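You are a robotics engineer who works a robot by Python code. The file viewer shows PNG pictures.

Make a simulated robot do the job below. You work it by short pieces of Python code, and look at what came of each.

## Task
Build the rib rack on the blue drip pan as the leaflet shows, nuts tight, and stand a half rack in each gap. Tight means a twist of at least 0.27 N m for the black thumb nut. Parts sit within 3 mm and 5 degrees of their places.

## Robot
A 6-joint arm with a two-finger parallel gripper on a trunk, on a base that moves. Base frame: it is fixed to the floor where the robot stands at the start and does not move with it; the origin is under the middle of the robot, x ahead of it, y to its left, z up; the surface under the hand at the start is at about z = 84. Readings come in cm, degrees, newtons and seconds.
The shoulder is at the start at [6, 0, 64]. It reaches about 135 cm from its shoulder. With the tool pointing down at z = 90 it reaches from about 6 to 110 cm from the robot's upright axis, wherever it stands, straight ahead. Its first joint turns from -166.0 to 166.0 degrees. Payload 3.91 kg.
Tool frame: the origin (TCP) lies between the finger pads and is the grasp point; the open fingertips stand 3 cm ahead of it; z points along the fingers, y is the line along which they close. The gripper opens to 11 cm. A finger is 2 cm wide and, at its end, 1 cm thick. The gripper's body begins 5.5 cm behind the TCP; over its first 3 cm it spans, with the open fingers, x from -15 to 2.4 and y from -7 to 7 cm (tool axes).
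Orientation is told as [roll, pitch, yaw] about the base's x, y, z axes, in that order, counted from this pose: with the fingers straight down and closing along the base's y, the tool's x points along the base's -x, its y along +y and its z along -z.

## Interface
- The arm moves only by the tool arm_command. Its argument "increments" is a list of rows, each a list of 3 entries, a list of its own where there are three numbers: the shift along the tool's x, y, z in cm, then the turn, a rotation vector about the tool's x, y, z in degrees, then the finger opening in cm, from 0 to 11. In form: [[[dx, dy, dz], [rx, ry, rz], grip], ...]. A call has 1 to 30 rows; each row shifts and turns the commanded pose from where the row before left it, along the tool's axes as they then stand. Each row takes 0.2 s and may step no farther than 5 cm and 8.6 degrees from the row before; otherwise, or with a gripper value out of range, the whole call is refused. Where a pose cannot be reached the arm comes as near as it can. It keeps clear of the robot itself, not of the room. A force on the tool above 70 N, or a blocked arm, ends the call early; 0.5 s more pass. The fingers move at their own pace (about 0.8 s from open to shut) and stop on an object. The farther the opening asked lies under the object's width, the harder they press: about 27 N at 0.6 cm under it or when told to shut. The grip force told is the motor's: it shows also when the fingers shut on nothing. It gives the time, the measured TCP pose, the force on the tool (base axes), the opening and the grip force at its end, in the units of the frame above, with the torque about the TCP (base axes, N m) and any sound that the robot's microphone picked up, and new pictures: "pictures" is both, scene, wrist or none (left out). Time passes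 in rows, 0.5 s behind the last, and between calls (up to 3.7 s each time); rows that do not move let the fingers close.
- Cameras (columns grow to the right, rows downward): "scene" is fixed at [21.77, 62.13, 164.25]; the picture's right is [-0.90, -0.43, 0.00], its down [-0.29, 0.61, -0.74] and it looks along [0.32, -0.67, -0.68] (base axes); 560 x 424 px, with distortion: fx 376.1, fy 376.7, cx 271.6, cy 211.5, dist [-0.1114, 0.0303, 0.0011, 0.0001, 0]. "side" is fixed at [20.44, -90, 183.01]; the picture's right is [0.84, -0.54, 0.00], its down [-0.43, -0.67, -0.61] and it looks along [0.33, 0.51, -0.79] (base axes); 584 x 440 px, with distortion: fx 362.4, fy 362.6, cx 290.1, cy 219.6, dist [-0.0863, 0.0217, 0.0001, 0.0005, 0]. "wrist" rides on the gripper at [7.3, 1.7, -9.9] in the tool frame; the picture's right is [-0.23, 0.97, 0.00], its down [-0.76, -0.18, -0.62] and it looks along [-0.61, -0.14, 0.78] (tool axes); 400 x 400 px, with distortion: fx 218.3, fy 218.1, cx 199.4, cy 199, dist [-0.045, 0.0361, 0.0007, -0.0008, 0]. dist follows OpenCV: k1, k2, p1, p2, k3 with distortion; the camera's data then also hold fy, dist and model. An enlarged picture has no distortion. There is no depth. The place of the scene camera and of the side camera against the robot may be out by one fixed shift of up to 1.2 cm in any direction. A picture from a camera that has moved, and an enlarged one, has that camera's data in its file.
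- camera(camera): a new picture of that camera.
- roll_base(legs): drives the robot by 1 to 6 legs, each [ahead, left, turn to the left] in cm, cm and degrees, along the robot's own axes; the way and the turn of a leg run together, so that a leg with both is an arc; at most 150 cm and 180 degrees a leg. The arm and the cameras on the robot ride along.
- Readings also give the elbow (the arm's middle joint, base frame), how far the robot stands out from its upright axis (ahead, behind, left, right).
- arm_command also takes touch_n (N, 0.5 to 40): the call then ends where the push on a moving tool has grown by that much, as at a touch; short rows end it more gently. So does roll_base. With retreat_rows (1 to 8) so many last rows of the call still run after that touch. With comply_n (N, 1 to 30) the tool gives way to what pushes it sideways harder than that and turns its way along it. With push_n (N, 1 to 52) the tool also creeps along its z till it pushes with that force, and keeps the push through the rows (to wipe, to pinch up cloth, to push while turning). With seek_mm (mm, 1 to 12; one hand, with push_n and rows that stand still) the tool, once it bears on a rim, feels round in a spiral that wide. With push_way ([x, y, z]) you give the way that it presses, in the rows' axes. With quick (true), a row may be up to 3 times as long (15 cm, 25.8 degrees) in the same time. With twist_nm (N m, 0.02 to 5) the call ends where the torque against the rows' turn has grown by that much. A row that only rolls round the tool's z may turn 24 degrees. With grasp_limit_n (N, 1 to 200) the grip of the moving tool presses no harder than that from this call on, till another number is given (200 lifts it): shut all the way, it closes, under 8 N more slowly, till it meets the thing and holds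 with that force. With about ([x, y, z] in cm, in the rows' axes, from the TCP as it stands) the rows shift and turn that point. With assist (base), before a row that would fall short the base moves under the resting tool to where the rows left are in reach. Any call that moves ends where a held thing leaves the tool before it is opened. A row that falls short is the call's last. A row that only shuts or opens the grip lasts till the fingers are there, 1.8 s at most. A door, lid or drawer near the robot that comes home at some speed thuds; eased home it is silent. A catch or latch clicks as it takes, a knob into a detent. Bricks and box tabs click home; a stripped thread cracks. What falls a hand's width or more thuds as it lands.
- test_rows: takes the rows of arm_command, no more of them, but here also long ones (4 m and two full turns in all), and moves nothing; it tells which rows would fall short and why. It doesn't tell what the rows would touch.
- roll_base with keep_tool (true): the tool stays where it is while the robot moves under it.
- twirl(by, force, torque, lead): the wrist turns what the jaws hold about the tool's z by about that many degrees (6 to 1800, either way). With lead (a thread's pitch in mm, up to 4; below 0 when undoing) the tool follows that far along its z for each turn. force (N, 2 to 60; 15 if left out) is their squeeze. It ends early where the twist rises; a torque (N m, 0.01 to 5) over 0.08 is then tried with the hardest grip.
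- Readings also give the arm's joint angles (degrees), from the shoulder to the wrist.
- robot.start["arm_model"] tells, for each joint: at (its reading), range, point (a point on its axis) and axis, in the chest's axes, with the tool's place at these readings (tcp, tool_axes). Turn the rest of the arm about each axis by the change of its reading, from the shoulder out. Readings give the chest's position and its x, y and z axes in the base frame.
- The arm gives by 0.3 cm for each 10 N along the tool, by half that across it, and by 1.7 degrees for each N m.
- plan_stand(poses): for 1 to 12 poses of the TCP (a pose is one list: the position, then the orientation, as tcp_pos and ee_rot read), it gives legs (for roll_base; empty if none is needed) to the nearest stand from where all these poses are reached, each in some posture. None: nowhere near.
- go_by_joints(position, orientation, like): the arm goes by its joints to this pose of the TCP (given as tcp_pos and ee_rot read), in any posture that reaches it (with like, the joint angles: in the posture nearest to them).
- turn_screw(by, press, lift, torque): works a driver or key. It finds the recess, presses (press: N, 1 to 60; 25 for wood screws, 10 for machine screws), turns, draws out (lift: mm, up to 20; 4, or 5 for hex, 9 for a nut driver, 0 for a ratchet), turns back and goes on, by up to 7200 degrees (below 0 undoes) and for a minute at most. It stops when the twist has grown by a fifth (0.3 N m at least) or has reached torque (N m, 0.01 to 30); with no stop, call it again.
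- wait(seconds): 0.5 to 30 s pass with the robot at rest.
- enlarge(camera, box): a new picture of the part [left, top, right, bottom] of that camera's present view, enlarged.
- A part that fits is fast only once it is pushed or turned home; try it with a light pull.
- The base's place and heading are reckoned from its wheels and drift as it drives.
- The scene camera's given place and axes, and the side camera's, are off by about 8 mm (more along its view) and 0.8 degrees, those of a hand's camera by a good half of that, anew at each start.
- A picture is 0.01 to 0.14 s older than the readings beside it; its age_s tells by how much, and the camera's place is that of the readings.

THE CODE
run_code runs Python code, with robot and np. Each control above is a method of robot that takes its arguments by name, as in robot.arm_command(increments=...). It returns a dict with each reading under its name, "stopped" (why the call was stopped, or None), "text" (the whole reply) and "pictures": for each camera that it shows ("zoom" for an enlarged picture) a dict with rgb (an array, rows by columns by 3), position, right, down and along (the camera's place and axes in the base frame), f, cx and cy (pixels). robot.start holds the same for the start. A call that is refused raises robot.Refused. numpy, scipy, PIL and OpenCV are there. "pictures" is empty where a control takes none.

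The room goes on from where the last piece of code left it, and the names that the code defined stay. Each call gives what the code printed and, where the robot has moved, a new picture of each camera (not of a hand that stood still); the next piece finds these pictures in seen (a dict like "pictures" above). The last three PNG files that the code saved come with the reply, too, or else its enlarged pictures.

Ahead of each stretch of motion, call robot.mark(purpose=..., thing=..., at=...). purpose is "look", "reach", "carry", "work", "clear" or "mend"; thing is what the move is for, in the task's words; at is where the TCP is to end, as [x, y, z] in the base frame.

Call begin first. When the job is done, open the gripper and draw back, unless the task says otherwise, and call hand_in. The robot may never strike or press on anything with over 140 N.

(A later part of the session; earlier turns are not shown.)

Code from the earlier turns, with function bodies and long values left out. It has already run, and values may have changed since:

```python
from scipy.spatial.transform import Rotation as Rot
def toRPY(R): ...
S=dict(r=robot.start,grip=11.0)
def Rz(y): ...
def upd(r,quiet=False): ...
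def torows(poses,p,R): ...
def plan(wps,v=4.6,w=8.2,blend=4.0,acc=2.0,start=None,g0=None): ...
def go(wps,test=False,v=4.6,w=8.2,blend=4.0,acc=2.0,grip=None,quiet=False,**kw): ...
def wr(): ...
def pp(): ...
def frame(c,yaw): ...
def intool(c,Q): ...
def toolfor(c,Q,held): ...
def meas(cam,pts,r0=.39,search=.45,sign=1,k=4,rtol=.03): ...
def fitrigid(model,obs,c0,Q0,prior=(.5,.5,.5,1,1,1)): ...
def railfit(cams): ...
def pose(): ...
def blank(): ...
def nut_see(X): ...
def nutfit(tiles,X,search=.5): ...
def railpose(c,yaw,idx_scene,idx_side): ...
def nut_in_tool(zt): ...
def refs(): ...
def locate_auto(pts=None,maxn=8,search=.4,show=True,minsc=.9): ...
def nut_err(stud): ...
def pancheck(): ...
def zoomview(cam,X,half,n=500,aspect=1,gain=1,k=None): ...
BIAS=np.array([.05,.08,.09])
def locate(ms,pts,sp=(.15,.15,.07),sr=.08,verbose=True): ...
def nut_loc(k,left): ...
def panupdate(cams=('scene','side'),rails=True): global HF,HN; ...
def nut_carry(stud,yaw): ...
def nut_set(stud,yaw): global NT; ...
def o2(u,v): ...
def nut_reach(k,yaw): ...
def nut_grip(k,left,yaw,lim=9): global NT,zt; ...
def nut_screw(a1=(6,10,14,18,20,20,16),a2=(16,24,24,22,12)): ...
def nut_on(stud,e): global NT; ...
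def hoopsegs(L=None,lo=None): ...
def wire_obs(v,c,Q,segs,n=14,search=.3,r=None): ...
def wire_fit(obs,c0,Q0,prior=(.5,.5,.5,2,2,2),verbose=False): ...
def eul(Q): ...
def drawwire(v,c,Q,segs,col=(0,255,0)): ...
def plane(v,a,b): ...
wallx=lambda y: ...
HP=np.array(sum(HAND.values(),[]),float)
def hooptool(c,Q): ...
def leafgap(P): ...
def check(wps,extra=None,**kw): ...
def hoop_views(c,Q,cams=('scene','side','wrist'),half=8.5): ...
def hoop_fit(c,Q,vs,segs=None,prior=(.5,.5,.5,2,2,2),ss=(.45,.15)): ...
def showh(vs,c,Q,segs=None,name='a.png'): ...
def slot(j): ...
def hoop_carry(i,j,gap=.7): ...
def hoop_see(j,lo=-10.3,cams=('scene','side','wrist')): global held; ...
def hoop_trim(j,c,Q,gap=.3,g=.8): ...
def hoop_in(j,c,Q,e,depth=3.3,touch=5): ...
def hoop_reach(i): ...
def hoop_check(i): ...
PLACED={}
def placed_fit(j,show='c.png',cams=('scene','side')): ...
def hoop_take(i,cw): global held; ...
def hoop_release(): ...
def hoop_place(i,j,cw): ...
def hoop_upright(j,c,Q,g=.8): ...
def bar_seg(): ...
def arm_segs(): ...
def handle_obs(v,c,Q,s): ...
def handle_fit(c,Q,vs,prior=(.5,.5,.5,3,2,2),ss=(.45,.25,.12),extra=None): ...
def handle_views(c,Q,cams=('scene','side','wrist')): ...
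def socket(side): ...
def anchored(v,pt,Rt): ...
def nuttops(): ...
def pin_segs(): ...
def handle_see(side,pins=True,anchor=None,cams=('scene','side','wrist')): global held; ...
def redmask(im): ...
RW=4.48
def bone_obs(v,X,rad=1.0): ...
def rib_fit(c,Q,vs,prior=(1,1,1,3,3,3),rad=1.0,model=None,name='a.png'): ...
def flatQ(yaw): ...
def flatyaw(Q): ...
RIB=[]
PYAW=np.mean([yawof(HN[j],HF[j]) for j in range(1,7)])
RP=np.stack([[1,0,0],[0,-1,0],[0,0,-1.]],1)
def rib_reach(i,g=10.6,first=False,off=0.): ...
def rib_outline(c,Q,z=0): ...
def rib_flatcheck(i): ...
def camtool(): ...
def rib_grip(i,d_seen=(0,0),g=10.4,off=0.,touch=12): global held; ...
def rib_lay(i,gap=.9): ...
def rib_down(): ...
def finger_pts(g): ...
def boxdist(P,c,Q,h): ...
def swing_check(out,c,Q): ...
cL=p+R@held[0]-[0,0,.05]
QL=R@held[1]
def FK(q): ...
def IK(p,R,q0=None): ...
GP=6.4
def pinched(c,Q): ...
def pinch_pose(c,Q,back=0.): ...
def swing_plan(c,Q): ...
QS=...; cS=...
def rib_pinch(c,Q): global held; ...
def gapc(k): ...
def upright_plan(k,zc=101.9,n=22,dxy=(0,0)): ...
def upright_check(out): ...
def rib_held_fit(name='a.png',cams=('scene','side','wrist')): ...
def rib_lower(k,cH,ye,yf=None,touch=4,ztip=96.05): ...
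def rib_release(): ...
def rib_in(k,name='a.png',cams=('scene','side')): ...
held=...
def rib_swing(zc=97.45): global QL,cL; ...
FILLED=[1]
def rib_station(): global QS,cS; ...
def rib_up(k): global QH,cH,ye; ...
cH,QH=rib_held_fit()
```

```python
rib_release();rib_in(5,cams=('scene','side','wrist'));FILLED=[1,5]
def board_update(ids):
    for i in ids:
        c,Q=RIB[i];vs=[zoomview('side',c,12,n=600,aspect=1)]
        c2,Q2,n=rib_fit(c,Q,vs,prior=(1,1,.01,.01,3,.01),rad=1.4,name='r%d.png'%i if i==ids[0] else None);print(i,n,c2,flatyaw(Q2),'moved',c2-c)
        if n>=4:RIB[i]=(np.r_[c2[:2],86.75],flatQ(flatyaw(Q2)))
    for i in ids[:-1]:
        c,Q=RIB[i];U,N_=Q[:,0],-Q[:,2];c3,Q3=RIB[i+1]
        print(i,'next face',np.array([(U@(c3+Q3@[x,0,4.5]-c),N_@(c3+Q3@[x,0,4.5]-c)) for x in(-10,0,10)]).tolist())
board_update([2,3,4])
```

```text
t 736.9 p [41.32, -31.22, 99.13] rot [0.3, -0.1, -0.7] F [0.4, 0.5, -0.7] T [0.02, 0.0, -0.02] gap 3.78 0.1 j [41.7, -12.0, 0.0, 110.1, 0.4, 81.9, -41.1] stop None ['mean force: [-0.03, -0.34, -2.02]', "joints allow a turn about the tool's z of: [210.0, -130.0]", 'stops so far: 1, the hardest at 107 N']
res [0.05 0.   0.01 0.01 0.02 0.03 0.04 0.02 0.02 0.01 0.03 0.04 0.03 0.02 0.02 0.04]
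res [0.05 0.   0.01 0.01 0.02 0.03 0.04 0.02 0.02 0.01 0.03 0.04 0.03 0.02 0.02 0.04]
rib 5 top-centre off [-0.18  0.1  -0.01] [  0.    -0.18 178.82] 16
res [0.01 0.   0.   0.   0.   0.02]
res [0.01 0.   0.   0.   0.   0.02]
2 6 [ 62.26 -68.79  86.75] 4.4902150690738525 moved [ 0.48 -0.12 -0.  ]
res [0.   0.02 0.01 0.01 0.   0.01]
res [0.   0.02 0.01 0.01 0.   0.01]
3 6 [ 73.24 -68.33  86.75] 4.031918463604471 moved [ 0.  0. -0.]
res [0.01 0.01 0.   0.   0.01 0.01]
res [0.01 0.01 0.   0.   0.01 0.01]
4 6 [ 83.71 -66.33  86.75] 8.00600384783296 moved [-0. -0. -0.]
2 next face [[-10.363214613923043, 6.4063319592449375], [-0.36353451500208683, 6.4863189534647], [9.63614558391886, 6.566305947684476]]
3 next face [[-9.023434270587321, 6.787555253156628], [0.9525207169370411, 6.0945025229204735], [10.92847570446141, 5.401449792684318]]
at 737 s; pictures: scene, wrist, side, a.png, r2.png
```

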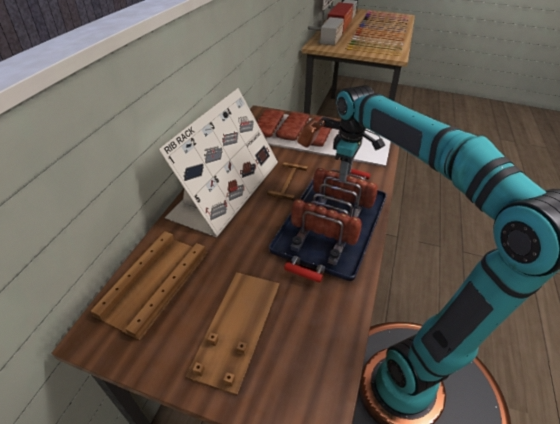

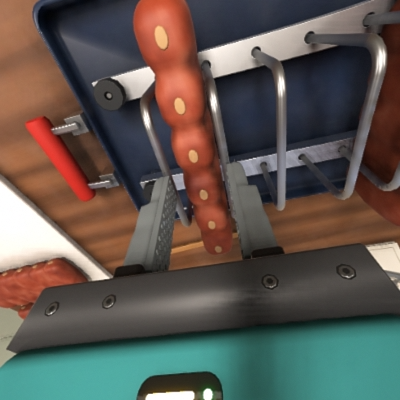

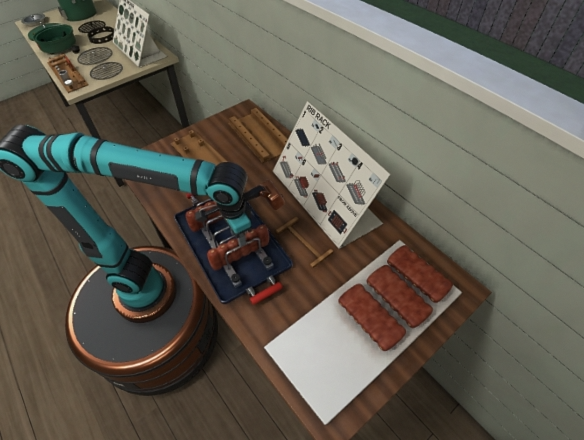

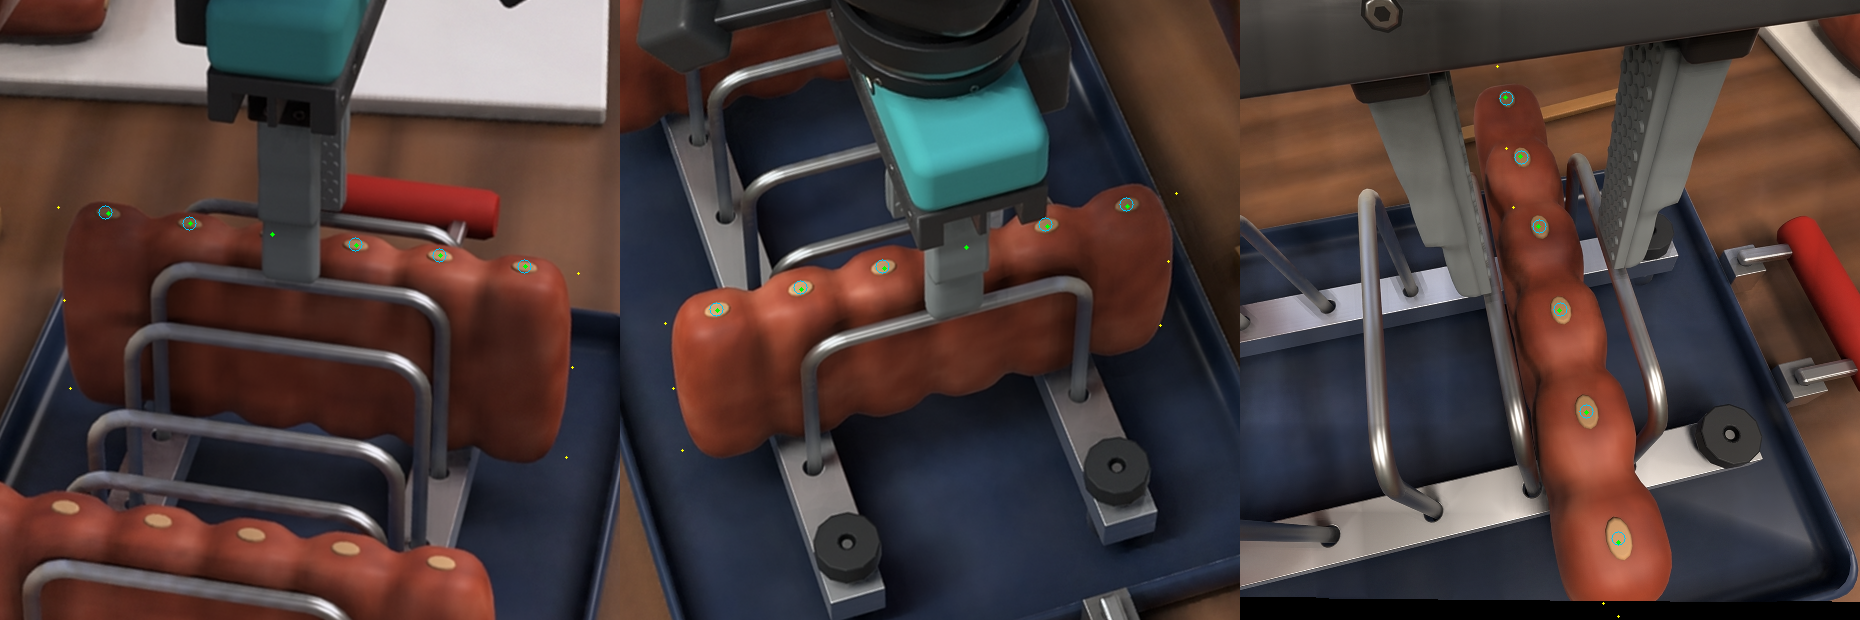

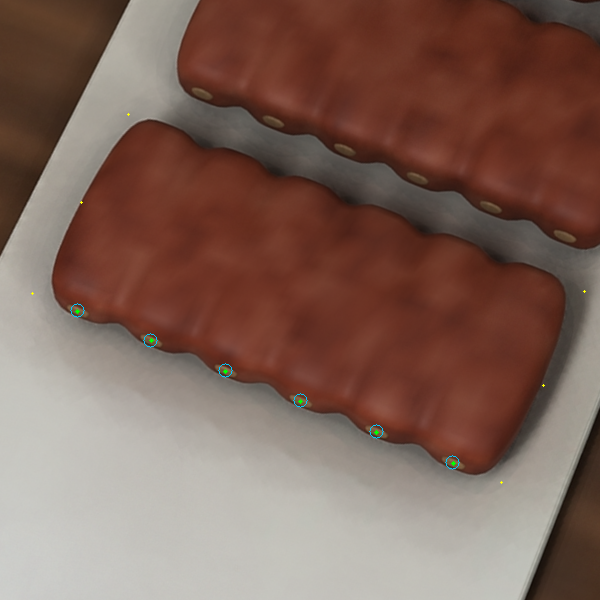

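```python
GD=2.9
def rib_reach(i,g=10.,off=0.,test=False):
    c,Q=RIB[i];Rg=Rz(flatyaw(Q)-90);q=c+[0,0,GD]-BIAS-Q[:,2]*off;p,R=pose()
    wps=[(p+[0,0,4.5],R,4.5),([q[0]-5,q[1]+8,101.5],Rz(-70),g),(q+[0,0,8],Rg,g),(q+[0,0,2.6],Rg,g)]
    kw=dict(v=4.8,blend=[2.5,7,3.5],acc=2.8);gp=check(wps,**kw)
    rows,out=plan(wps,**kw);t=robot.test_rows(increments=rows)['text'];print(t)
    if test:return
    if min(gp[:2])<2 or 'every row' not in t:print('NOT RUN');return False
    robot.mark(purpose='reach',thing='half rack',at=[float(x) for x in q])
    r=go(wps,**kw);pp();return not r['stopped']
if rib_reach(2,off=-.1): tw=rib_flatcheck(2)
```

```text
16 rows; leaflet gap 18.7 wall gap 32.8 hand low 97.7
every row is in reach
t 740.7 p [62.01, -69.09, 92.15] rot [-0.3, 0.2, -85.6] F [-0.7, 0.6, 0.9] T [-0.02, 0.03, 0.03] gap 9.96 0.0 j [51.0, 29.9, 0.0, 64.9, -0.1, 85.2, 34.5] stop None ["joints allow a turn about the tool's z of: [130.0, -200.0]", 'stops so far: 1, the hardest at 107 N']
pose [ 62.04 -69.1   92.08] [ -0.25   0.16 -85.52]
res [0.02 0.01 0.   0.   0.03]
res [0.02 0.01 0.   0.   0.03]
side sees 5 [ 62.25 -68.79  86.75] 4.495445111499478 moved [-0.01  0.   -0.  ]
at 741 s; pictures: scene, wrist, side, a.png
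```

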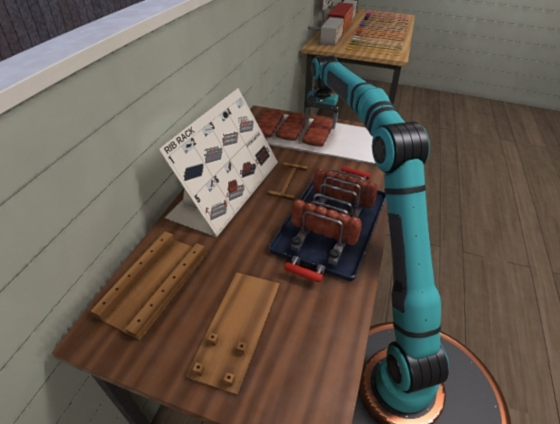

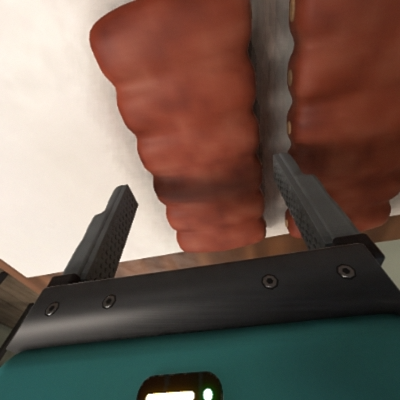

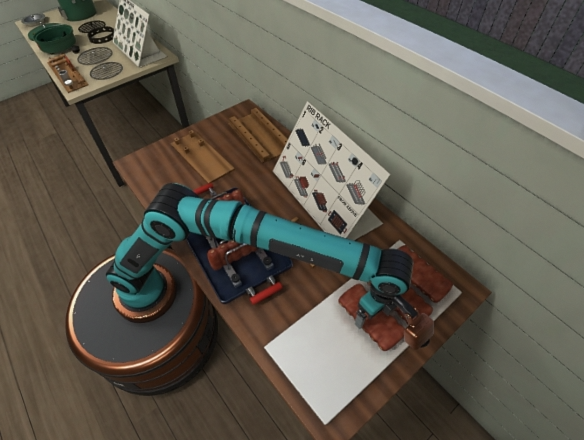

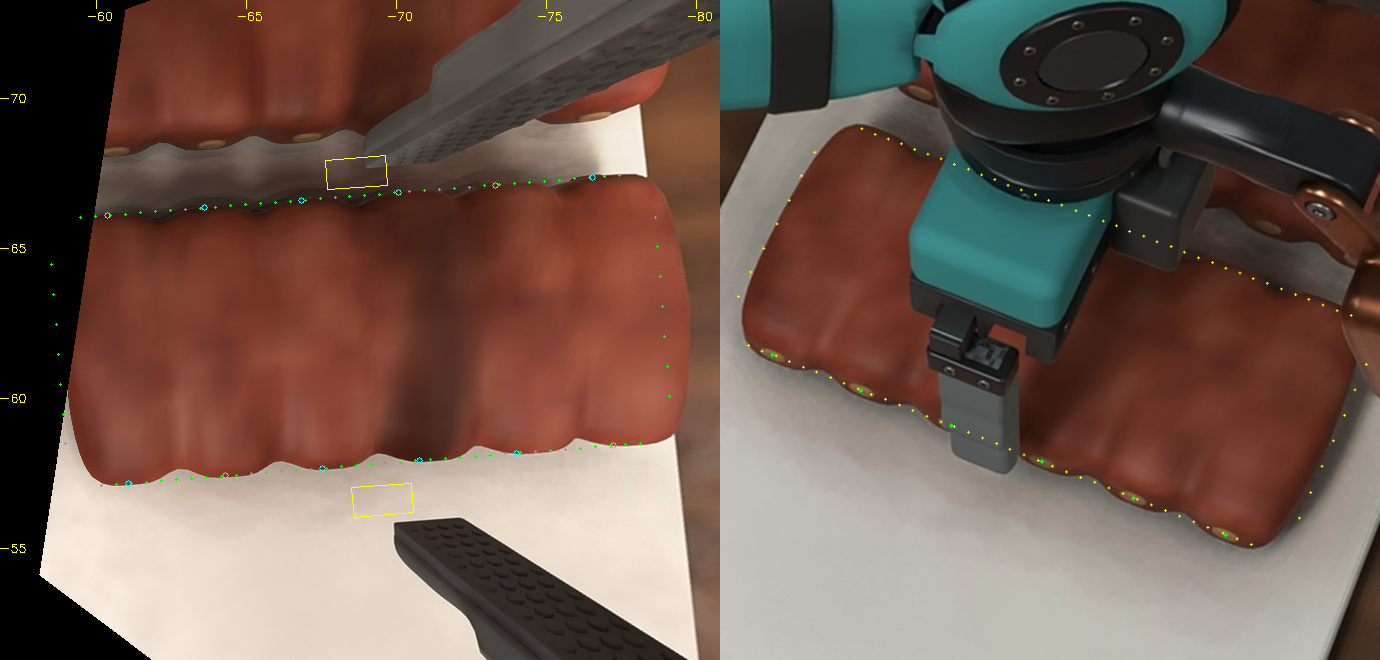

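```python
ZT=97.75
if rib_grip(2,(0,0),g=10.,off=-.08,touch=8) and 8.8<S['r']['finger_gap']<9.2:
    ok=rib_lay(2,gap=.9);print(ok,S['r']['wrist_force'])
    if ok and S['r']['wrist_force'][2]<-3 and S['r']['finger_gap']>8.5:
        rib_down();p,R=pose();print('expected',p+R@held[0]+BIAS)
```

```text
t 743.2 p [62.15, -68.73, 89.68] rot [-0.2, -0.1, -85.4] F [-1.2, -0.5, 0.9] T [-0.24, -0.09, -0.02] gap 8.97 26.8 j [50.7, 29.7, 0.0, 67.8, -0.2, 82.2, 34.8] stop None ['mean force: [-0.13, 0.02, 0.05]', "joints allow a turn about the tool's z of: [130.0, -200.0]", 'stops so far: 1, the hardest at 107 N']
held [-0.    0.    2.79]
18 rows; leaflet gap 13.7 wall gap 32.6 hand low 95.7
lowest over rack 96.86000000000001
t 747.3 p [39.92, -22.63, 101.56] rot [-0.3, -0.1, -90.5] F [-0.2, -0.1, -5.3] T [-0.01, -0.01, -0.02] gap 8.97 27.3 j [33.9, -18.4, 0.0, 112.8, -0.2, 85.6, 56.7] stop None ["joints allow a turn about the tool's z of: [110.0, -230.0]", 'stops so far: 1, the hardest at 107 N']
pose [ 39.89 -22.7  101.51] [ -0.26  -0.09 -90.47]
True [-0.2, -0.1, -5.3]
t 749.1 p [40.01, -22.61, 100.65] rot [-0.3, -0.1, -90.5] F [0.3, 0.4, -4.6] T [0.02, 0.01, -0.04] gap 8.97 27.0 j [33.6, -18.4, 0.0, 113.7, -0.2, 84.7, 56.9] stop stopped in row 7: the force on the tool changed by as much as was asked; the commanded pose now lies on the row's line, as far along as the tool got ["joints allow a turn about the tool's z of: [110.0, -230.0]", 'stops so far: 1, the hardest at 107 N', "stopped in row 7: the force on the tool changed by as much as was asked; the commanded pose now lies on the row's line, as far along as the tool got"]
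pose [ 40.02 -22.62 100.64] [ -0.26  -0.13 -90.49]
down 0.8696389239206326
expected [ 40.06 -22.55  97.94]
at 749 s; pictures: scene, wrist, side
```

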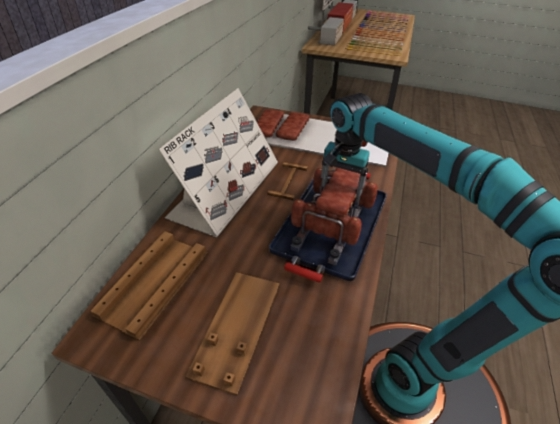

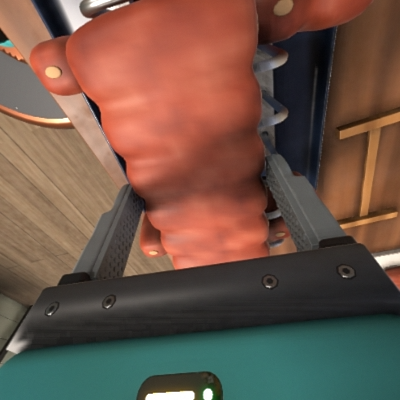

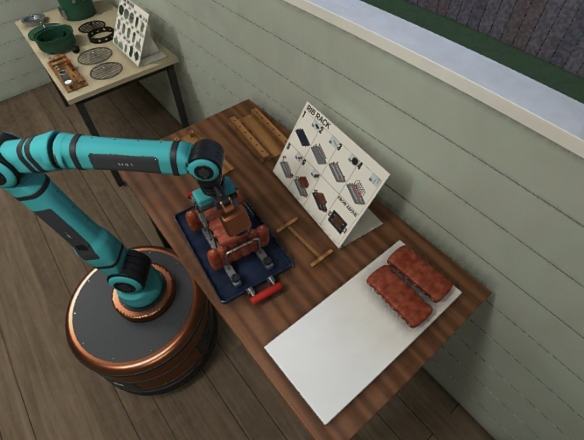

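```python
if rib_swing(97.62): rib_station()
for j in (2,3,4,5): placed_fit(j,show=None)
```

```text
clear [0.77 0.86 0.95 1.08 0.94 0.89 1.14 1.37 1.52 1.59 1.52 1.46 1.48]
to standing [6.19 6.3  6.3  6.21 6.09 5.97 5.89 5.84 5.83 5.83 5.83 5.71 5.64]
every row is in reach
t 754.0 p [31.45, -22.5, 98.8] rot [85.2, -0.2, -90.4] F [-0.6, 0.5, 0.1] T [0.0, -0.03, 0.01] gap 6.38 0.1 j [77.5, -34.7, 0.0, 145.3, 90.1, 76.2, -20.1] stop None ["joints allow a turn about the tool's z of: [190.0, -150.0]", 'stops so far: 1, the hardest at 107 N']
pose [ 31.51 -22.46  98.77] [ 85.21  -0.16 -90.4 ]
res [0. 0. 0. 0. 0. 0.]
res [0. 0. 0. 0. 0. 0.]
6 [ 40.19 -22.76  97.8 ] [ 0.17 -0.13  0.18] -0.7665237978231695 [[ 0.01  0.   -1.  ]
 [ 1.    0.    0.01]
 [ 0.   -1.    0.  ]]
placed 2 [ 41.29 -16.72  95.48] [ 9.37 -1.15 -2.27] top off [-0.02 -0.44  8.37]
placed 3 [ 41.33 -20.11  95.46] [-3.41  0.2  -1.28] top off [0.06 0.48 8.35]
placed 4 [ 41.23 -25.32  95.48] [ 2.31  0.09 -0.98] top off [ 0.   -0.44  8.37]
placed 5 [ 41.24 -29.81  95.46] [6.39 0.56 1.1 ] top off [ 0.06 -0.62  8.35]
at 754 s; pictures: scene, wrist, side, a.png
```

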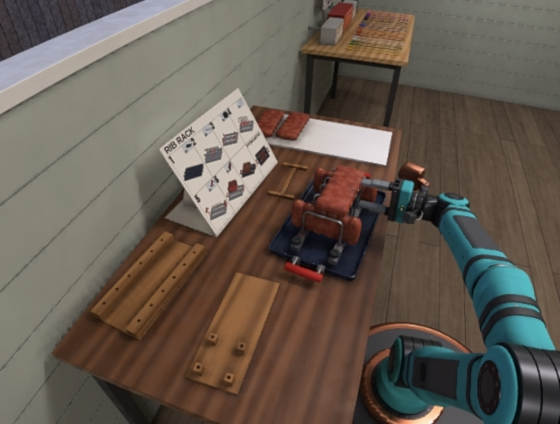

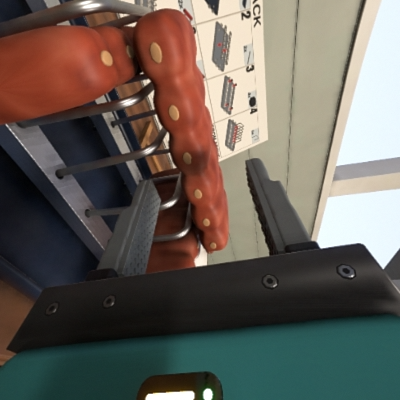

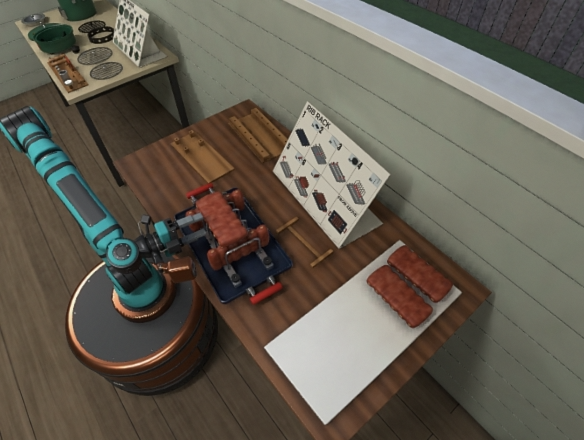

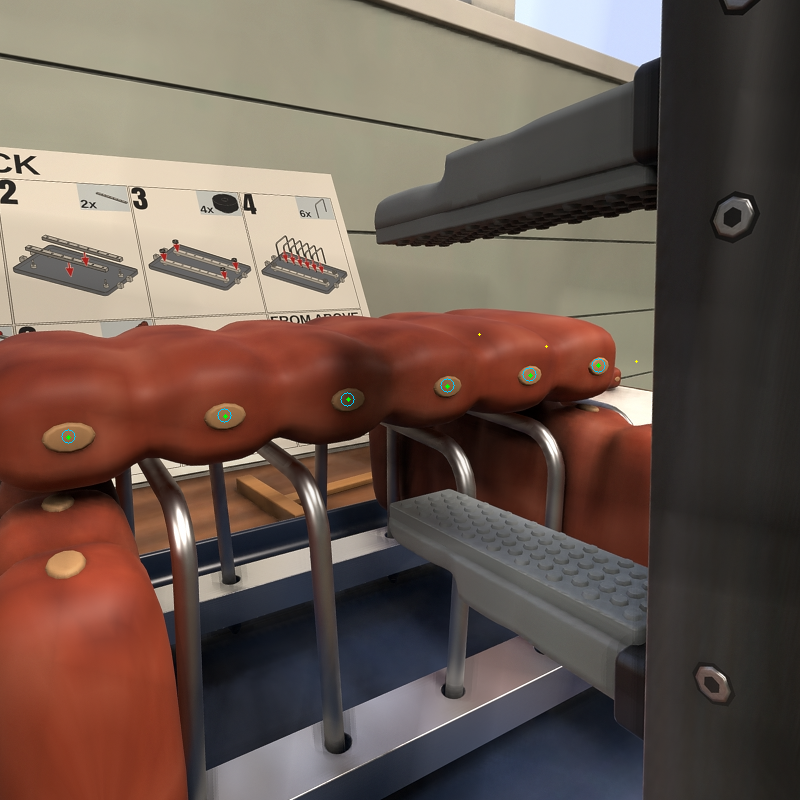

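```python
def rollR(phi): return Rot.from_euler('z',PYAW,degrees=True).as_matrix()@Rot.from_euler('x',phi,degrees=True).as_matrix()@Rz(0)
def corner_tool(sg): # low long edge of the held rack in tool axes; sg=-1: the -Y edge
    return held[0]+np.array([0,sg*1.6,4.5])
def tilt_plan(k,phi,Ky,Kz=97.2,n=22,dx=0):
    p,R=pose();c0=p+R@held[0];Rf=rollR(phi);K=np.array([gapc(k)[0]+dx,Ky,Kz])-BIAS
    c1=K-Rf@corner_tool(-np.sign(phi))+Rf@held[0]
    R1=Rot.from_euler('z',-90,degrees=True).as_matrix()@Rf;rv=Rot.from_matrix(R.T@R1).as_rotvec();out=[]
    w=np.minimum(1,np.minimum(np.arange(40)+.5,39.5-np.arange(40))/8);cw=np.r_[0,np.cumsum(w)]/w.sum()
    sm=lambda t,a,b:np.interp(np.clip((t-a)/(b-a),0,1),np.linspace(0,1,41),cw)
    for t in (np.arange(n)+1)/n:
        b=sm(t,.06,.9);a=sm(t,.16,1.0)
        Rt=Rot.from_euler('z',90*a,degrees=True).as_matrix()@R@Rot.from_rotvec(rv*b).as_matrix()
        s=sm(t,.14,1.0);c=c0+(c1-c0)*[s,s,0];c[2]=c0[2]+(103.2-c0[2])*sm(t,-.03,.36)+(c1[2]-103.2)*sm(t,.62,1.0)
        out.append((c-Rt@held[0],Rt,0.))
    return out
if rib_pinch(cS,QS) and 3.0<S['r']['finger_gap']<3.4:
    out=tilt_plan(2,18,-19.45,n=21);rows,ok=upright_check(out);print(toRPY(out[-1][1]),out[-1][0])
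    if ok and max(np.linalg.norm(r_[1]) for r_ in rows)<8.6:
        robot.mark(purpose='carry',thing='half rack into gap 2',at=[float(gapc(2)[0]),float(gapc(2)[1]),99.0])
        r=upd(robot.arm_command(increments=rows));pp();cH,QH=rib_held_fit()
        for j in (2,3):placed_fit(j,show='h%d.png'%j)
```

```text
d [ 3.32 -0.26 -0.1 ]
every row is in reach
t 756.0 p [34.9, -22.65, 98.52] rot [85.2, -0.2, -90.3] F [0.4, -0.2, 0.4] T [0.03, 0.03, -0.03] gap 6.38 0.1 j [69.6, -33.0, 0.0, 144.7, 93.4, 68.9, -21.5] stop None ["joints allow a turn about the tool's z of: [190.0, -150.0]", 'stops so far: 1, the hardest at 107 N']
off target [ 0.14  0.04 -0.22]
t 756.7 p [34.88, -22.64, 98.55] rot [85.2, -0.2, -90.4] F [0.3, -1.1, -0.9] T [0.08, -0.04, -0.02] gap 3.19 27.0 j [69.6, -33.1, 0.0, 144.7, 93.3, 68.9, -21.4] stop None ['mean force: [-0.03, -0.25, -0.34]', "joints allow a turn about the tool's z of: [190.0, -150.0]", 'stops so far: 1, the hardest at 107 N']
held [-0.08  0.    5.35]
rib low [96.59 97.35 98.01 98.58 99.06 99.53 99.74 99.55 99.3  99.08 98.89 98.73 98.6  98.44 98.19 97.95 97.73 97.53 97.33 97.14 97.08]
leaf 22.25176700602048 hand low [ 93.61  94.48  95.59  96.99  98.67 100.46 101.99 103.1  104.13 105.15 106.16 107.15 108.12 108.98 109.69 110.27 110.61 110.71 110.6  110.41 110.35]
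steps 1.2345718760864606 7.9370787444402815
every row is in reach
[18.    0.   -0.74] [ 41.14 -21.05 106.97]
t 762.0 p [41.15, -21.35, 107.03] rot [18.2, 0.0, -0.7] F [0.3, -0.4, -5.3] T [-0.08, -0.01, -0.02] gap 3.21 26.8 j [38.4, -14.4, 0.0, 104.9, 14.5, 100.4, -36.4] stop None ["joints allow a turn about the tool's z of: [200.0, -130.0]", 'stops so far: 1, the hardest at 107 N']
pose [ 41.15 -21.33 107.07] [18.17  0.   -0.71]
res [0.07 0.02 0.01 0.22 0.01 0.01 0.04 0.01 0.02 0.02 0.03 0.03]
res [0.07 0.02 0.01 0.22 0.01 0.01 0.04 0.01 0.02 0.02 0.03 0.03]
expected [ 41.25 -19.64 102.07] [-18.14  -0.01 179.29] seen [ 41.17 -19.63 102.  ] [-18.16  -0.12 179.13] 12
placed 2 [ 41.29 -16.69  95.46] [ 2.89 -0.04 -1.  ] top off [-0.02 -0.4   8.35]
placed 3 [ 41.32 -20.16  95.47] [-2.14 -0.05 -0.87] top off [0.05 0.43 8.35]
at 762 s; pictures: scene, wrist, side, a.png, h2.png, h3.png
```

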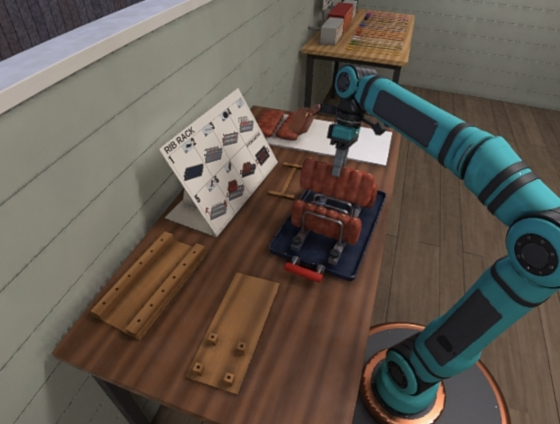

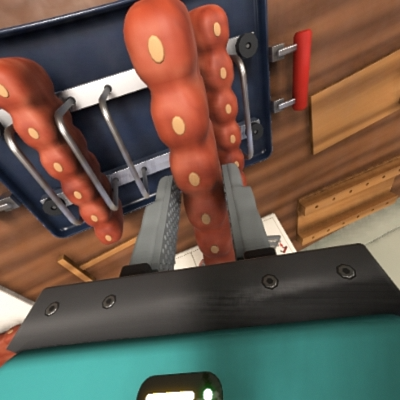

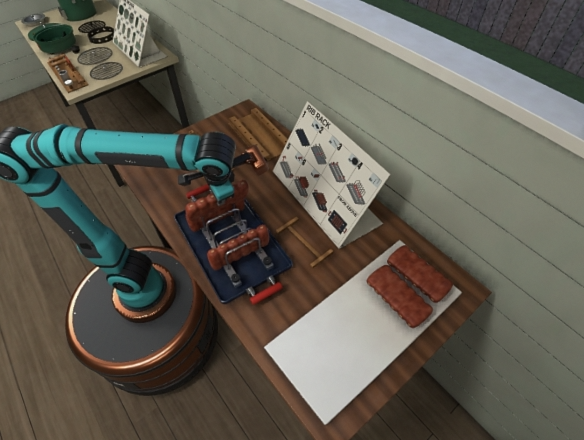

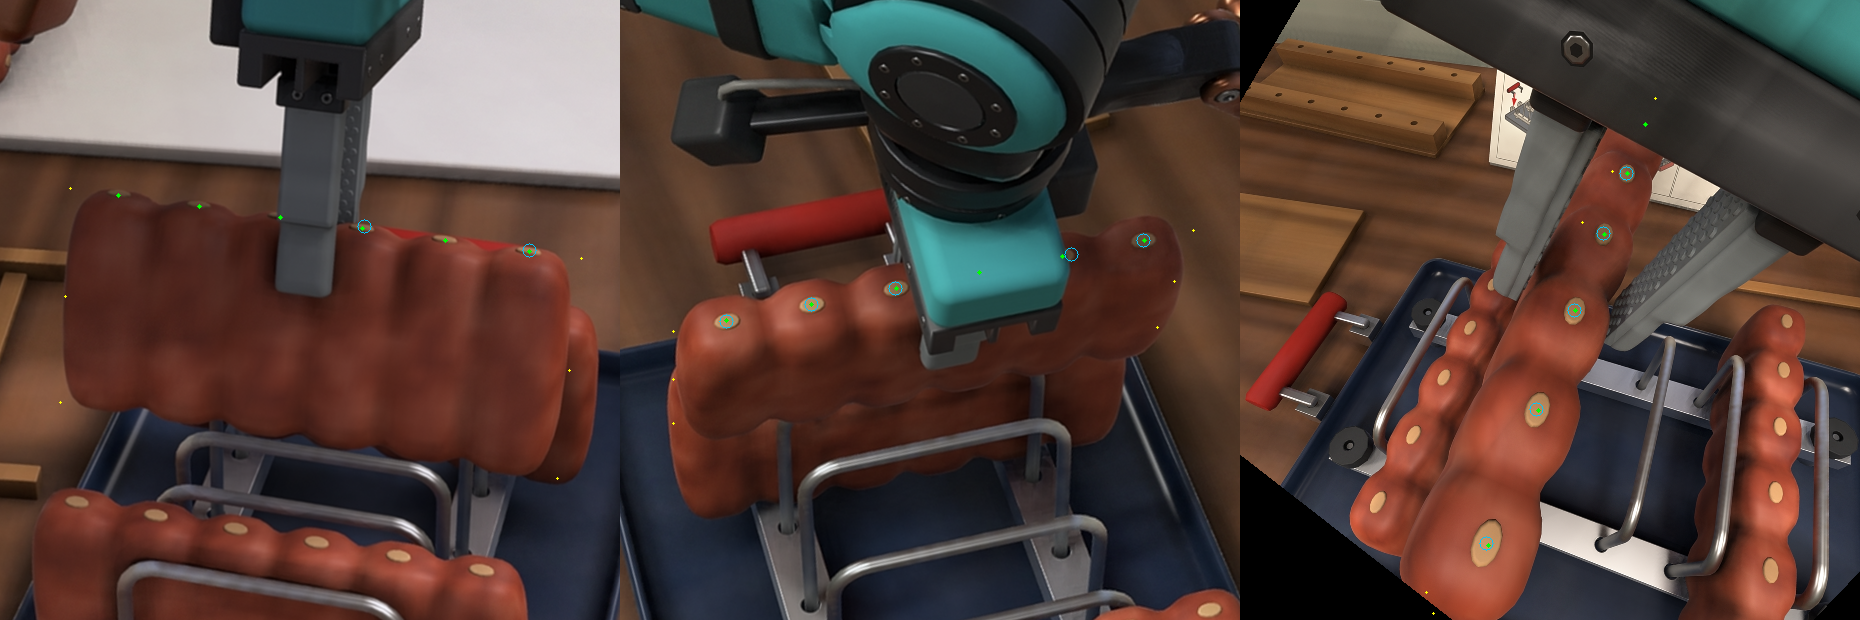

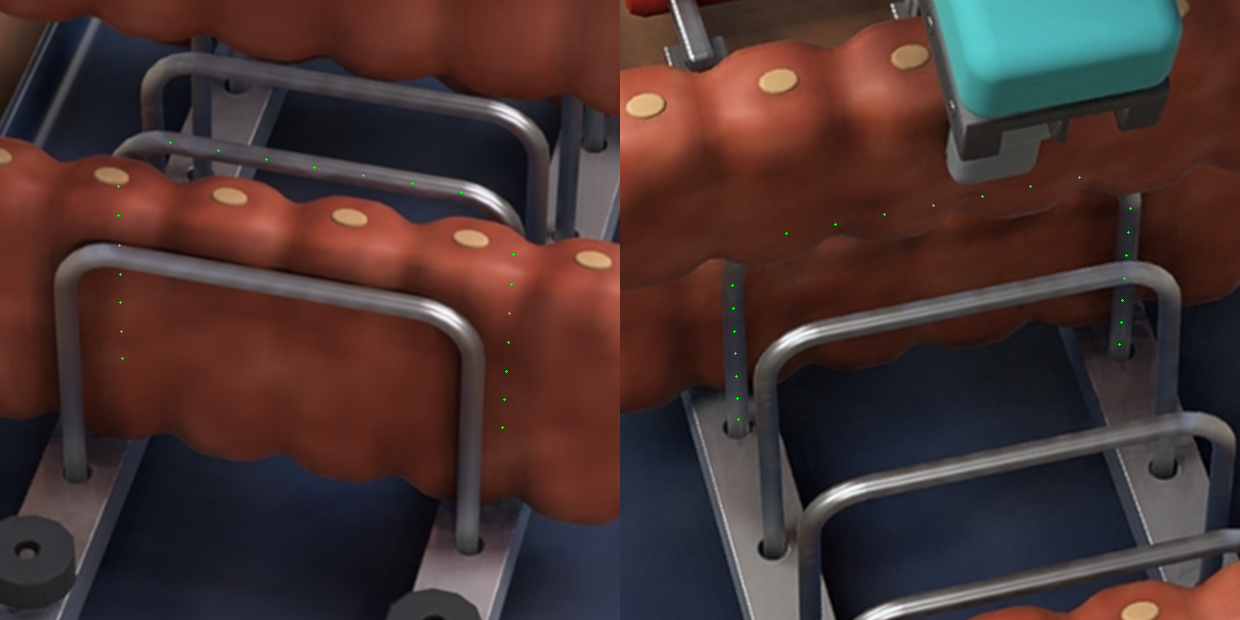

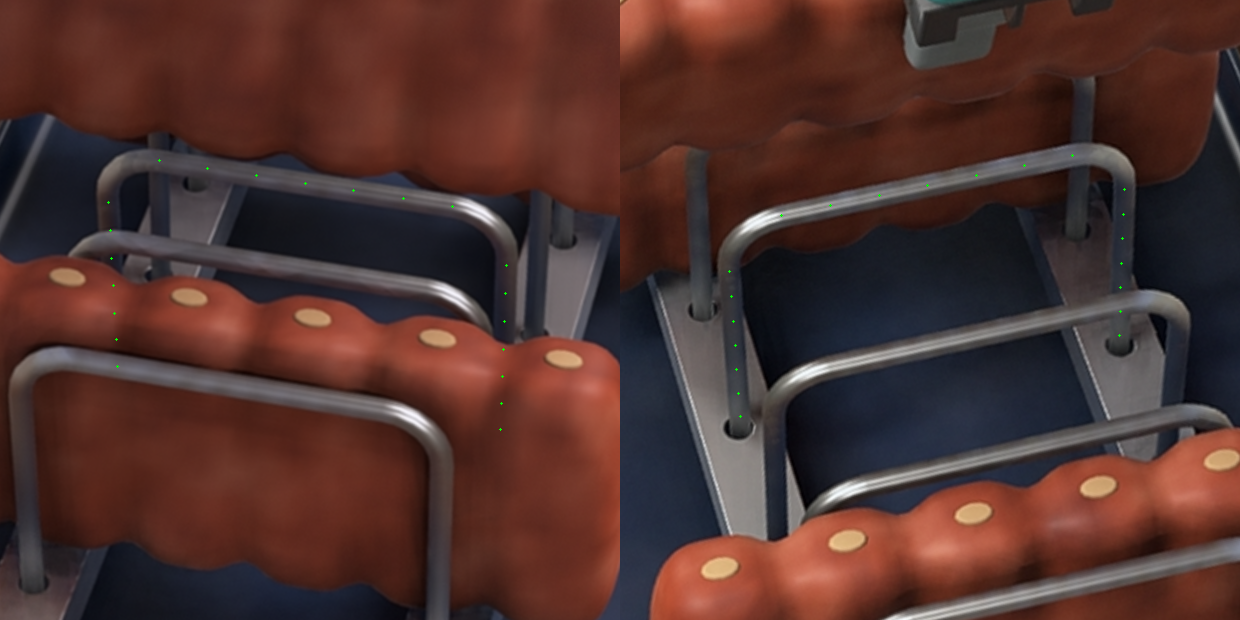

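```python
def tilt_insert(k,cH,QH,steps,sg=-1,touch=5,dxb=.05):
    p,R=pose();up=QH[:,2];side=QH[:,1]*np.sign(QH[1,1]);K0=cH+side*sg*1.6-up*4.5;phi0=np.degrees(np.arctan2(-up[1],up[2]));print('K',K0,'phi',phi0)
    Kt=R.T@(K0-BIAS-p);ax=Rz(PYAW)@[-1,0,0];wps=[]
    for Ky,Kz,phi in steps:
        Rt=Rot.from_rotvec(ax*np.radians(phi-phi0)).as_matrix()@R
        K=np.array([gapc(k)[0]+dxb,Ky,Kz if Kz else 0.])-BIAS;q=K-Rt@Kt
        if not Kz:q[2]=96.05+3-BIAS[2]
        wps.append((q,Rt,0))
    rows,out=plan(wps,v=.55,w=2.5,acc=1,blend=.3);print(len(rows),'rows',wps[-1][0],toRPY(wps[-1][1]))
    r=go(wps,v=.55,w=2.5,acc=1,blend=.3,touch_n=touch);pp();return r
r=tilt_insert(2,cH,QH,[(-19.6,96.2,18),(-19.65,95.3,18),(-20.33,95.15,16),(-20.33,94.2,8),(-20.2,92.5,2),(-20.1,None,0)])
cH,QH=rib_held_fit();print('off',cH-gapc(2))
```

```text
K [ 41.16 -19.75  97.23] phi 18.156068647040332
19 rows [ 41.37 -18.51  98.96] [ 0.02  0.01 -0.71]
t 766.5 p [41.44, -18.27, 98.99] rot [0.0, 0.1, -0.6] F [-1.1, -0.1, -4.7] T [0.03, -0.03, 0.0] gap 3.21 26.5 j [27.4, -19.2, 0.0, 116.0, -0.1, 83.2, -26.7] stop None ["joints allow a turn about the tool's z of: [190.0, -140.0]", 'stops so far: 1, the hardest at 107 N']
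pose [ 41.45 -18.35  98.89] [-0.01  0.12 -0.61]
res [0.02 0.02 0.02 0.02 0.03 0.04 0.03 0.03 0.03 0.03 0.15 0.13 0.1  0.05 0.02]
res [0.02 0.02 0.02 0.02 0.03 0.04 0.03 0.03 0.03 0.03 0.15 0.13 0.1  0.05 0.02]
expected [ 41.53 -18.43  93.48] [  0.01  -0.14 179.38] seen [ 41.43 -18.33  93.71] [  0.08  -0.16 179.2 ] 15
off [0.14 0.1  6.6 ]
at 766 s; pictures: scene, wrist, side, a.png
```

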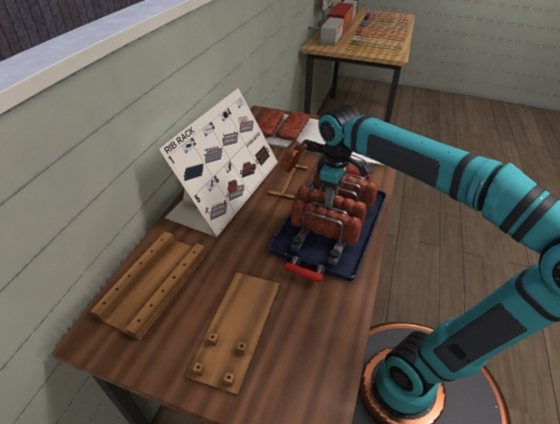

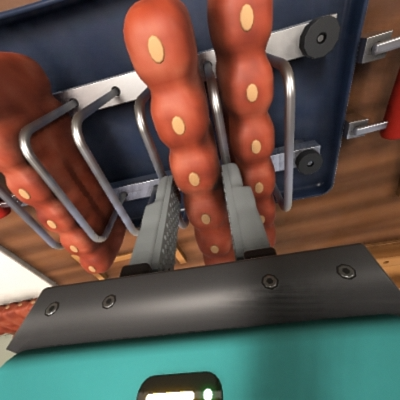

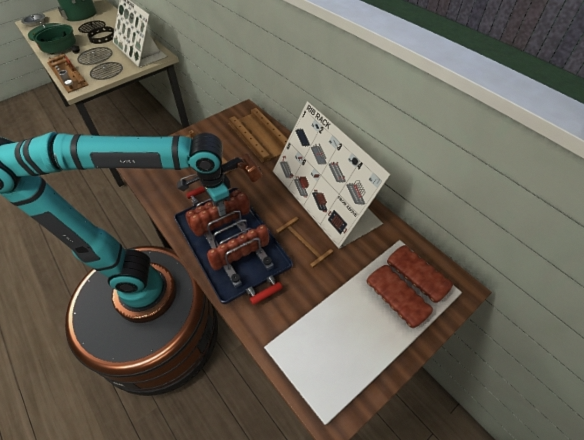

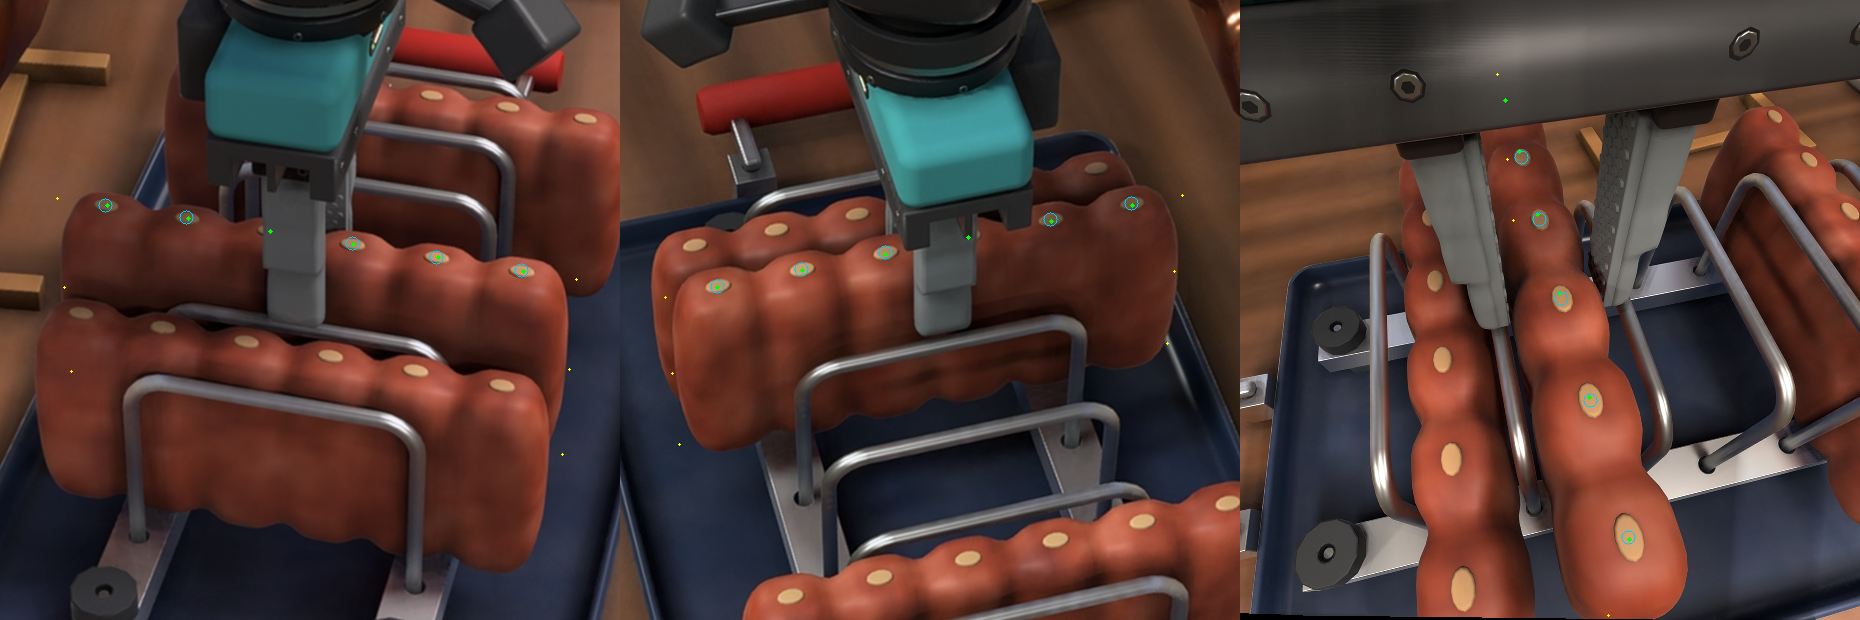

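```python
def rib_release(up=.15):
    p,R=pose();robot.mark(purpose='clear',thing='half rack in its gap',at=[float(x) for x in p+[0,0,up]])
    S['grip']=3.7;upd(robot.arm_command(increments=[[[0,0,-up],[0,0,0],3.7],[[0,0,0],[0,0,0],3.7]]))
rib_release();rib_in(2,cams=('scene','side','wrist'));FILLED=[1,2,5]
rib_in(1,name=None);rib_in(5,name=None)
for j in (3,4,5):placed_fit(j,show=None,cams=('side',))
board_update([3,4])
```

```text
t 767.2 p [41.39, -18.37, 99.15] rot [0.0, 0.2, -0.6] F [-1.0, 0.1, 0.3] T [0.01, 0.04, -0.01] gap 3.67 0.1 j [27.5, -19.2, 0.0, 115.8, -0.1, 83.4, -26.8] stop None ["joints allow a turn about the tool's z of: [200.0, -140.0]", 'stops so far: 1, the hardest at 107 N']
res [0.04 0.04 0.22 0.03 0.02 0.03 0.02 0.01 0.01 0.01 0.04 0.11 0.11 0.11 0.09 0.07 0.03]
res [0.04 0.04 0.22 0.03 0.02 0.03 0.02 0.01 0.01 0.01 0.04 0.11 0.11 0.11 0.09 0.07 0.03]
rib 2 top-centre off [ 0.15  0.15 -0.03] [  0.    -0.22 179.2 ] 17
res [0.02 0.01 0.01 0.01 0.01 0.02 0.02 0.   0.   0.01]
res [0.02 0.01 0.01 0.01 0.01 0.02 0.02 0.   0.   0.01]
rib 1 top-centre off [ 0.03 -0.15  0.02] [ -0.    -0.13 178.94] 10
res [0.01 0.01 0.01 0.01 0.01 0.01 0.01 0.   0.  ]
res [0.01 0.01 0.01 0.01 0.01 0.01 0.01 0.   0.  ]
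rib 5 top-centre off [-0.18  0.14 -0.  ] [  0.    -0.16 178.93] 9
placed 3 [ 41.29 -20.95  95.46] [ 1.58 -0.   -0.83] top off [ 0.02 -0.36  8.35]
placed 4 [ 41.21 -25.37  95.48] [ 2.3   0.02 -0.74] top off [-0.02 -0.48  8.37]
placed 5 [ 41.3  -29.25  95.48] [ 3.06  0.01 -0.34] top off [ 0.12 -0.06  8.37]
res [0.01 0.02 0.01 0.01 0.01 0.01]
res [0.01 0.02 0.01 0.01 0.01 0.01]
3 6 [ 73.24 -68.33  86.75] 4.0549980948038895 moved [-0. -0. -0.]
res [0.01 0.01 0.   0.   0.01 0.01]
res [0.01 0.01 0.   0.   0.01 0.01]
4 6 [ 83.71 -66.33  86.75] 8.007918840186914 moved [-0. -0. -0.]
3 next face [[-9.024136729059835, 6.786674934981561], [0.9520735864173371, 6.097307296223458], [10.92828390189451, 5.40793965746537]]
at 767 s; pictures: scene, wrist, side, a.png, r3.png
```

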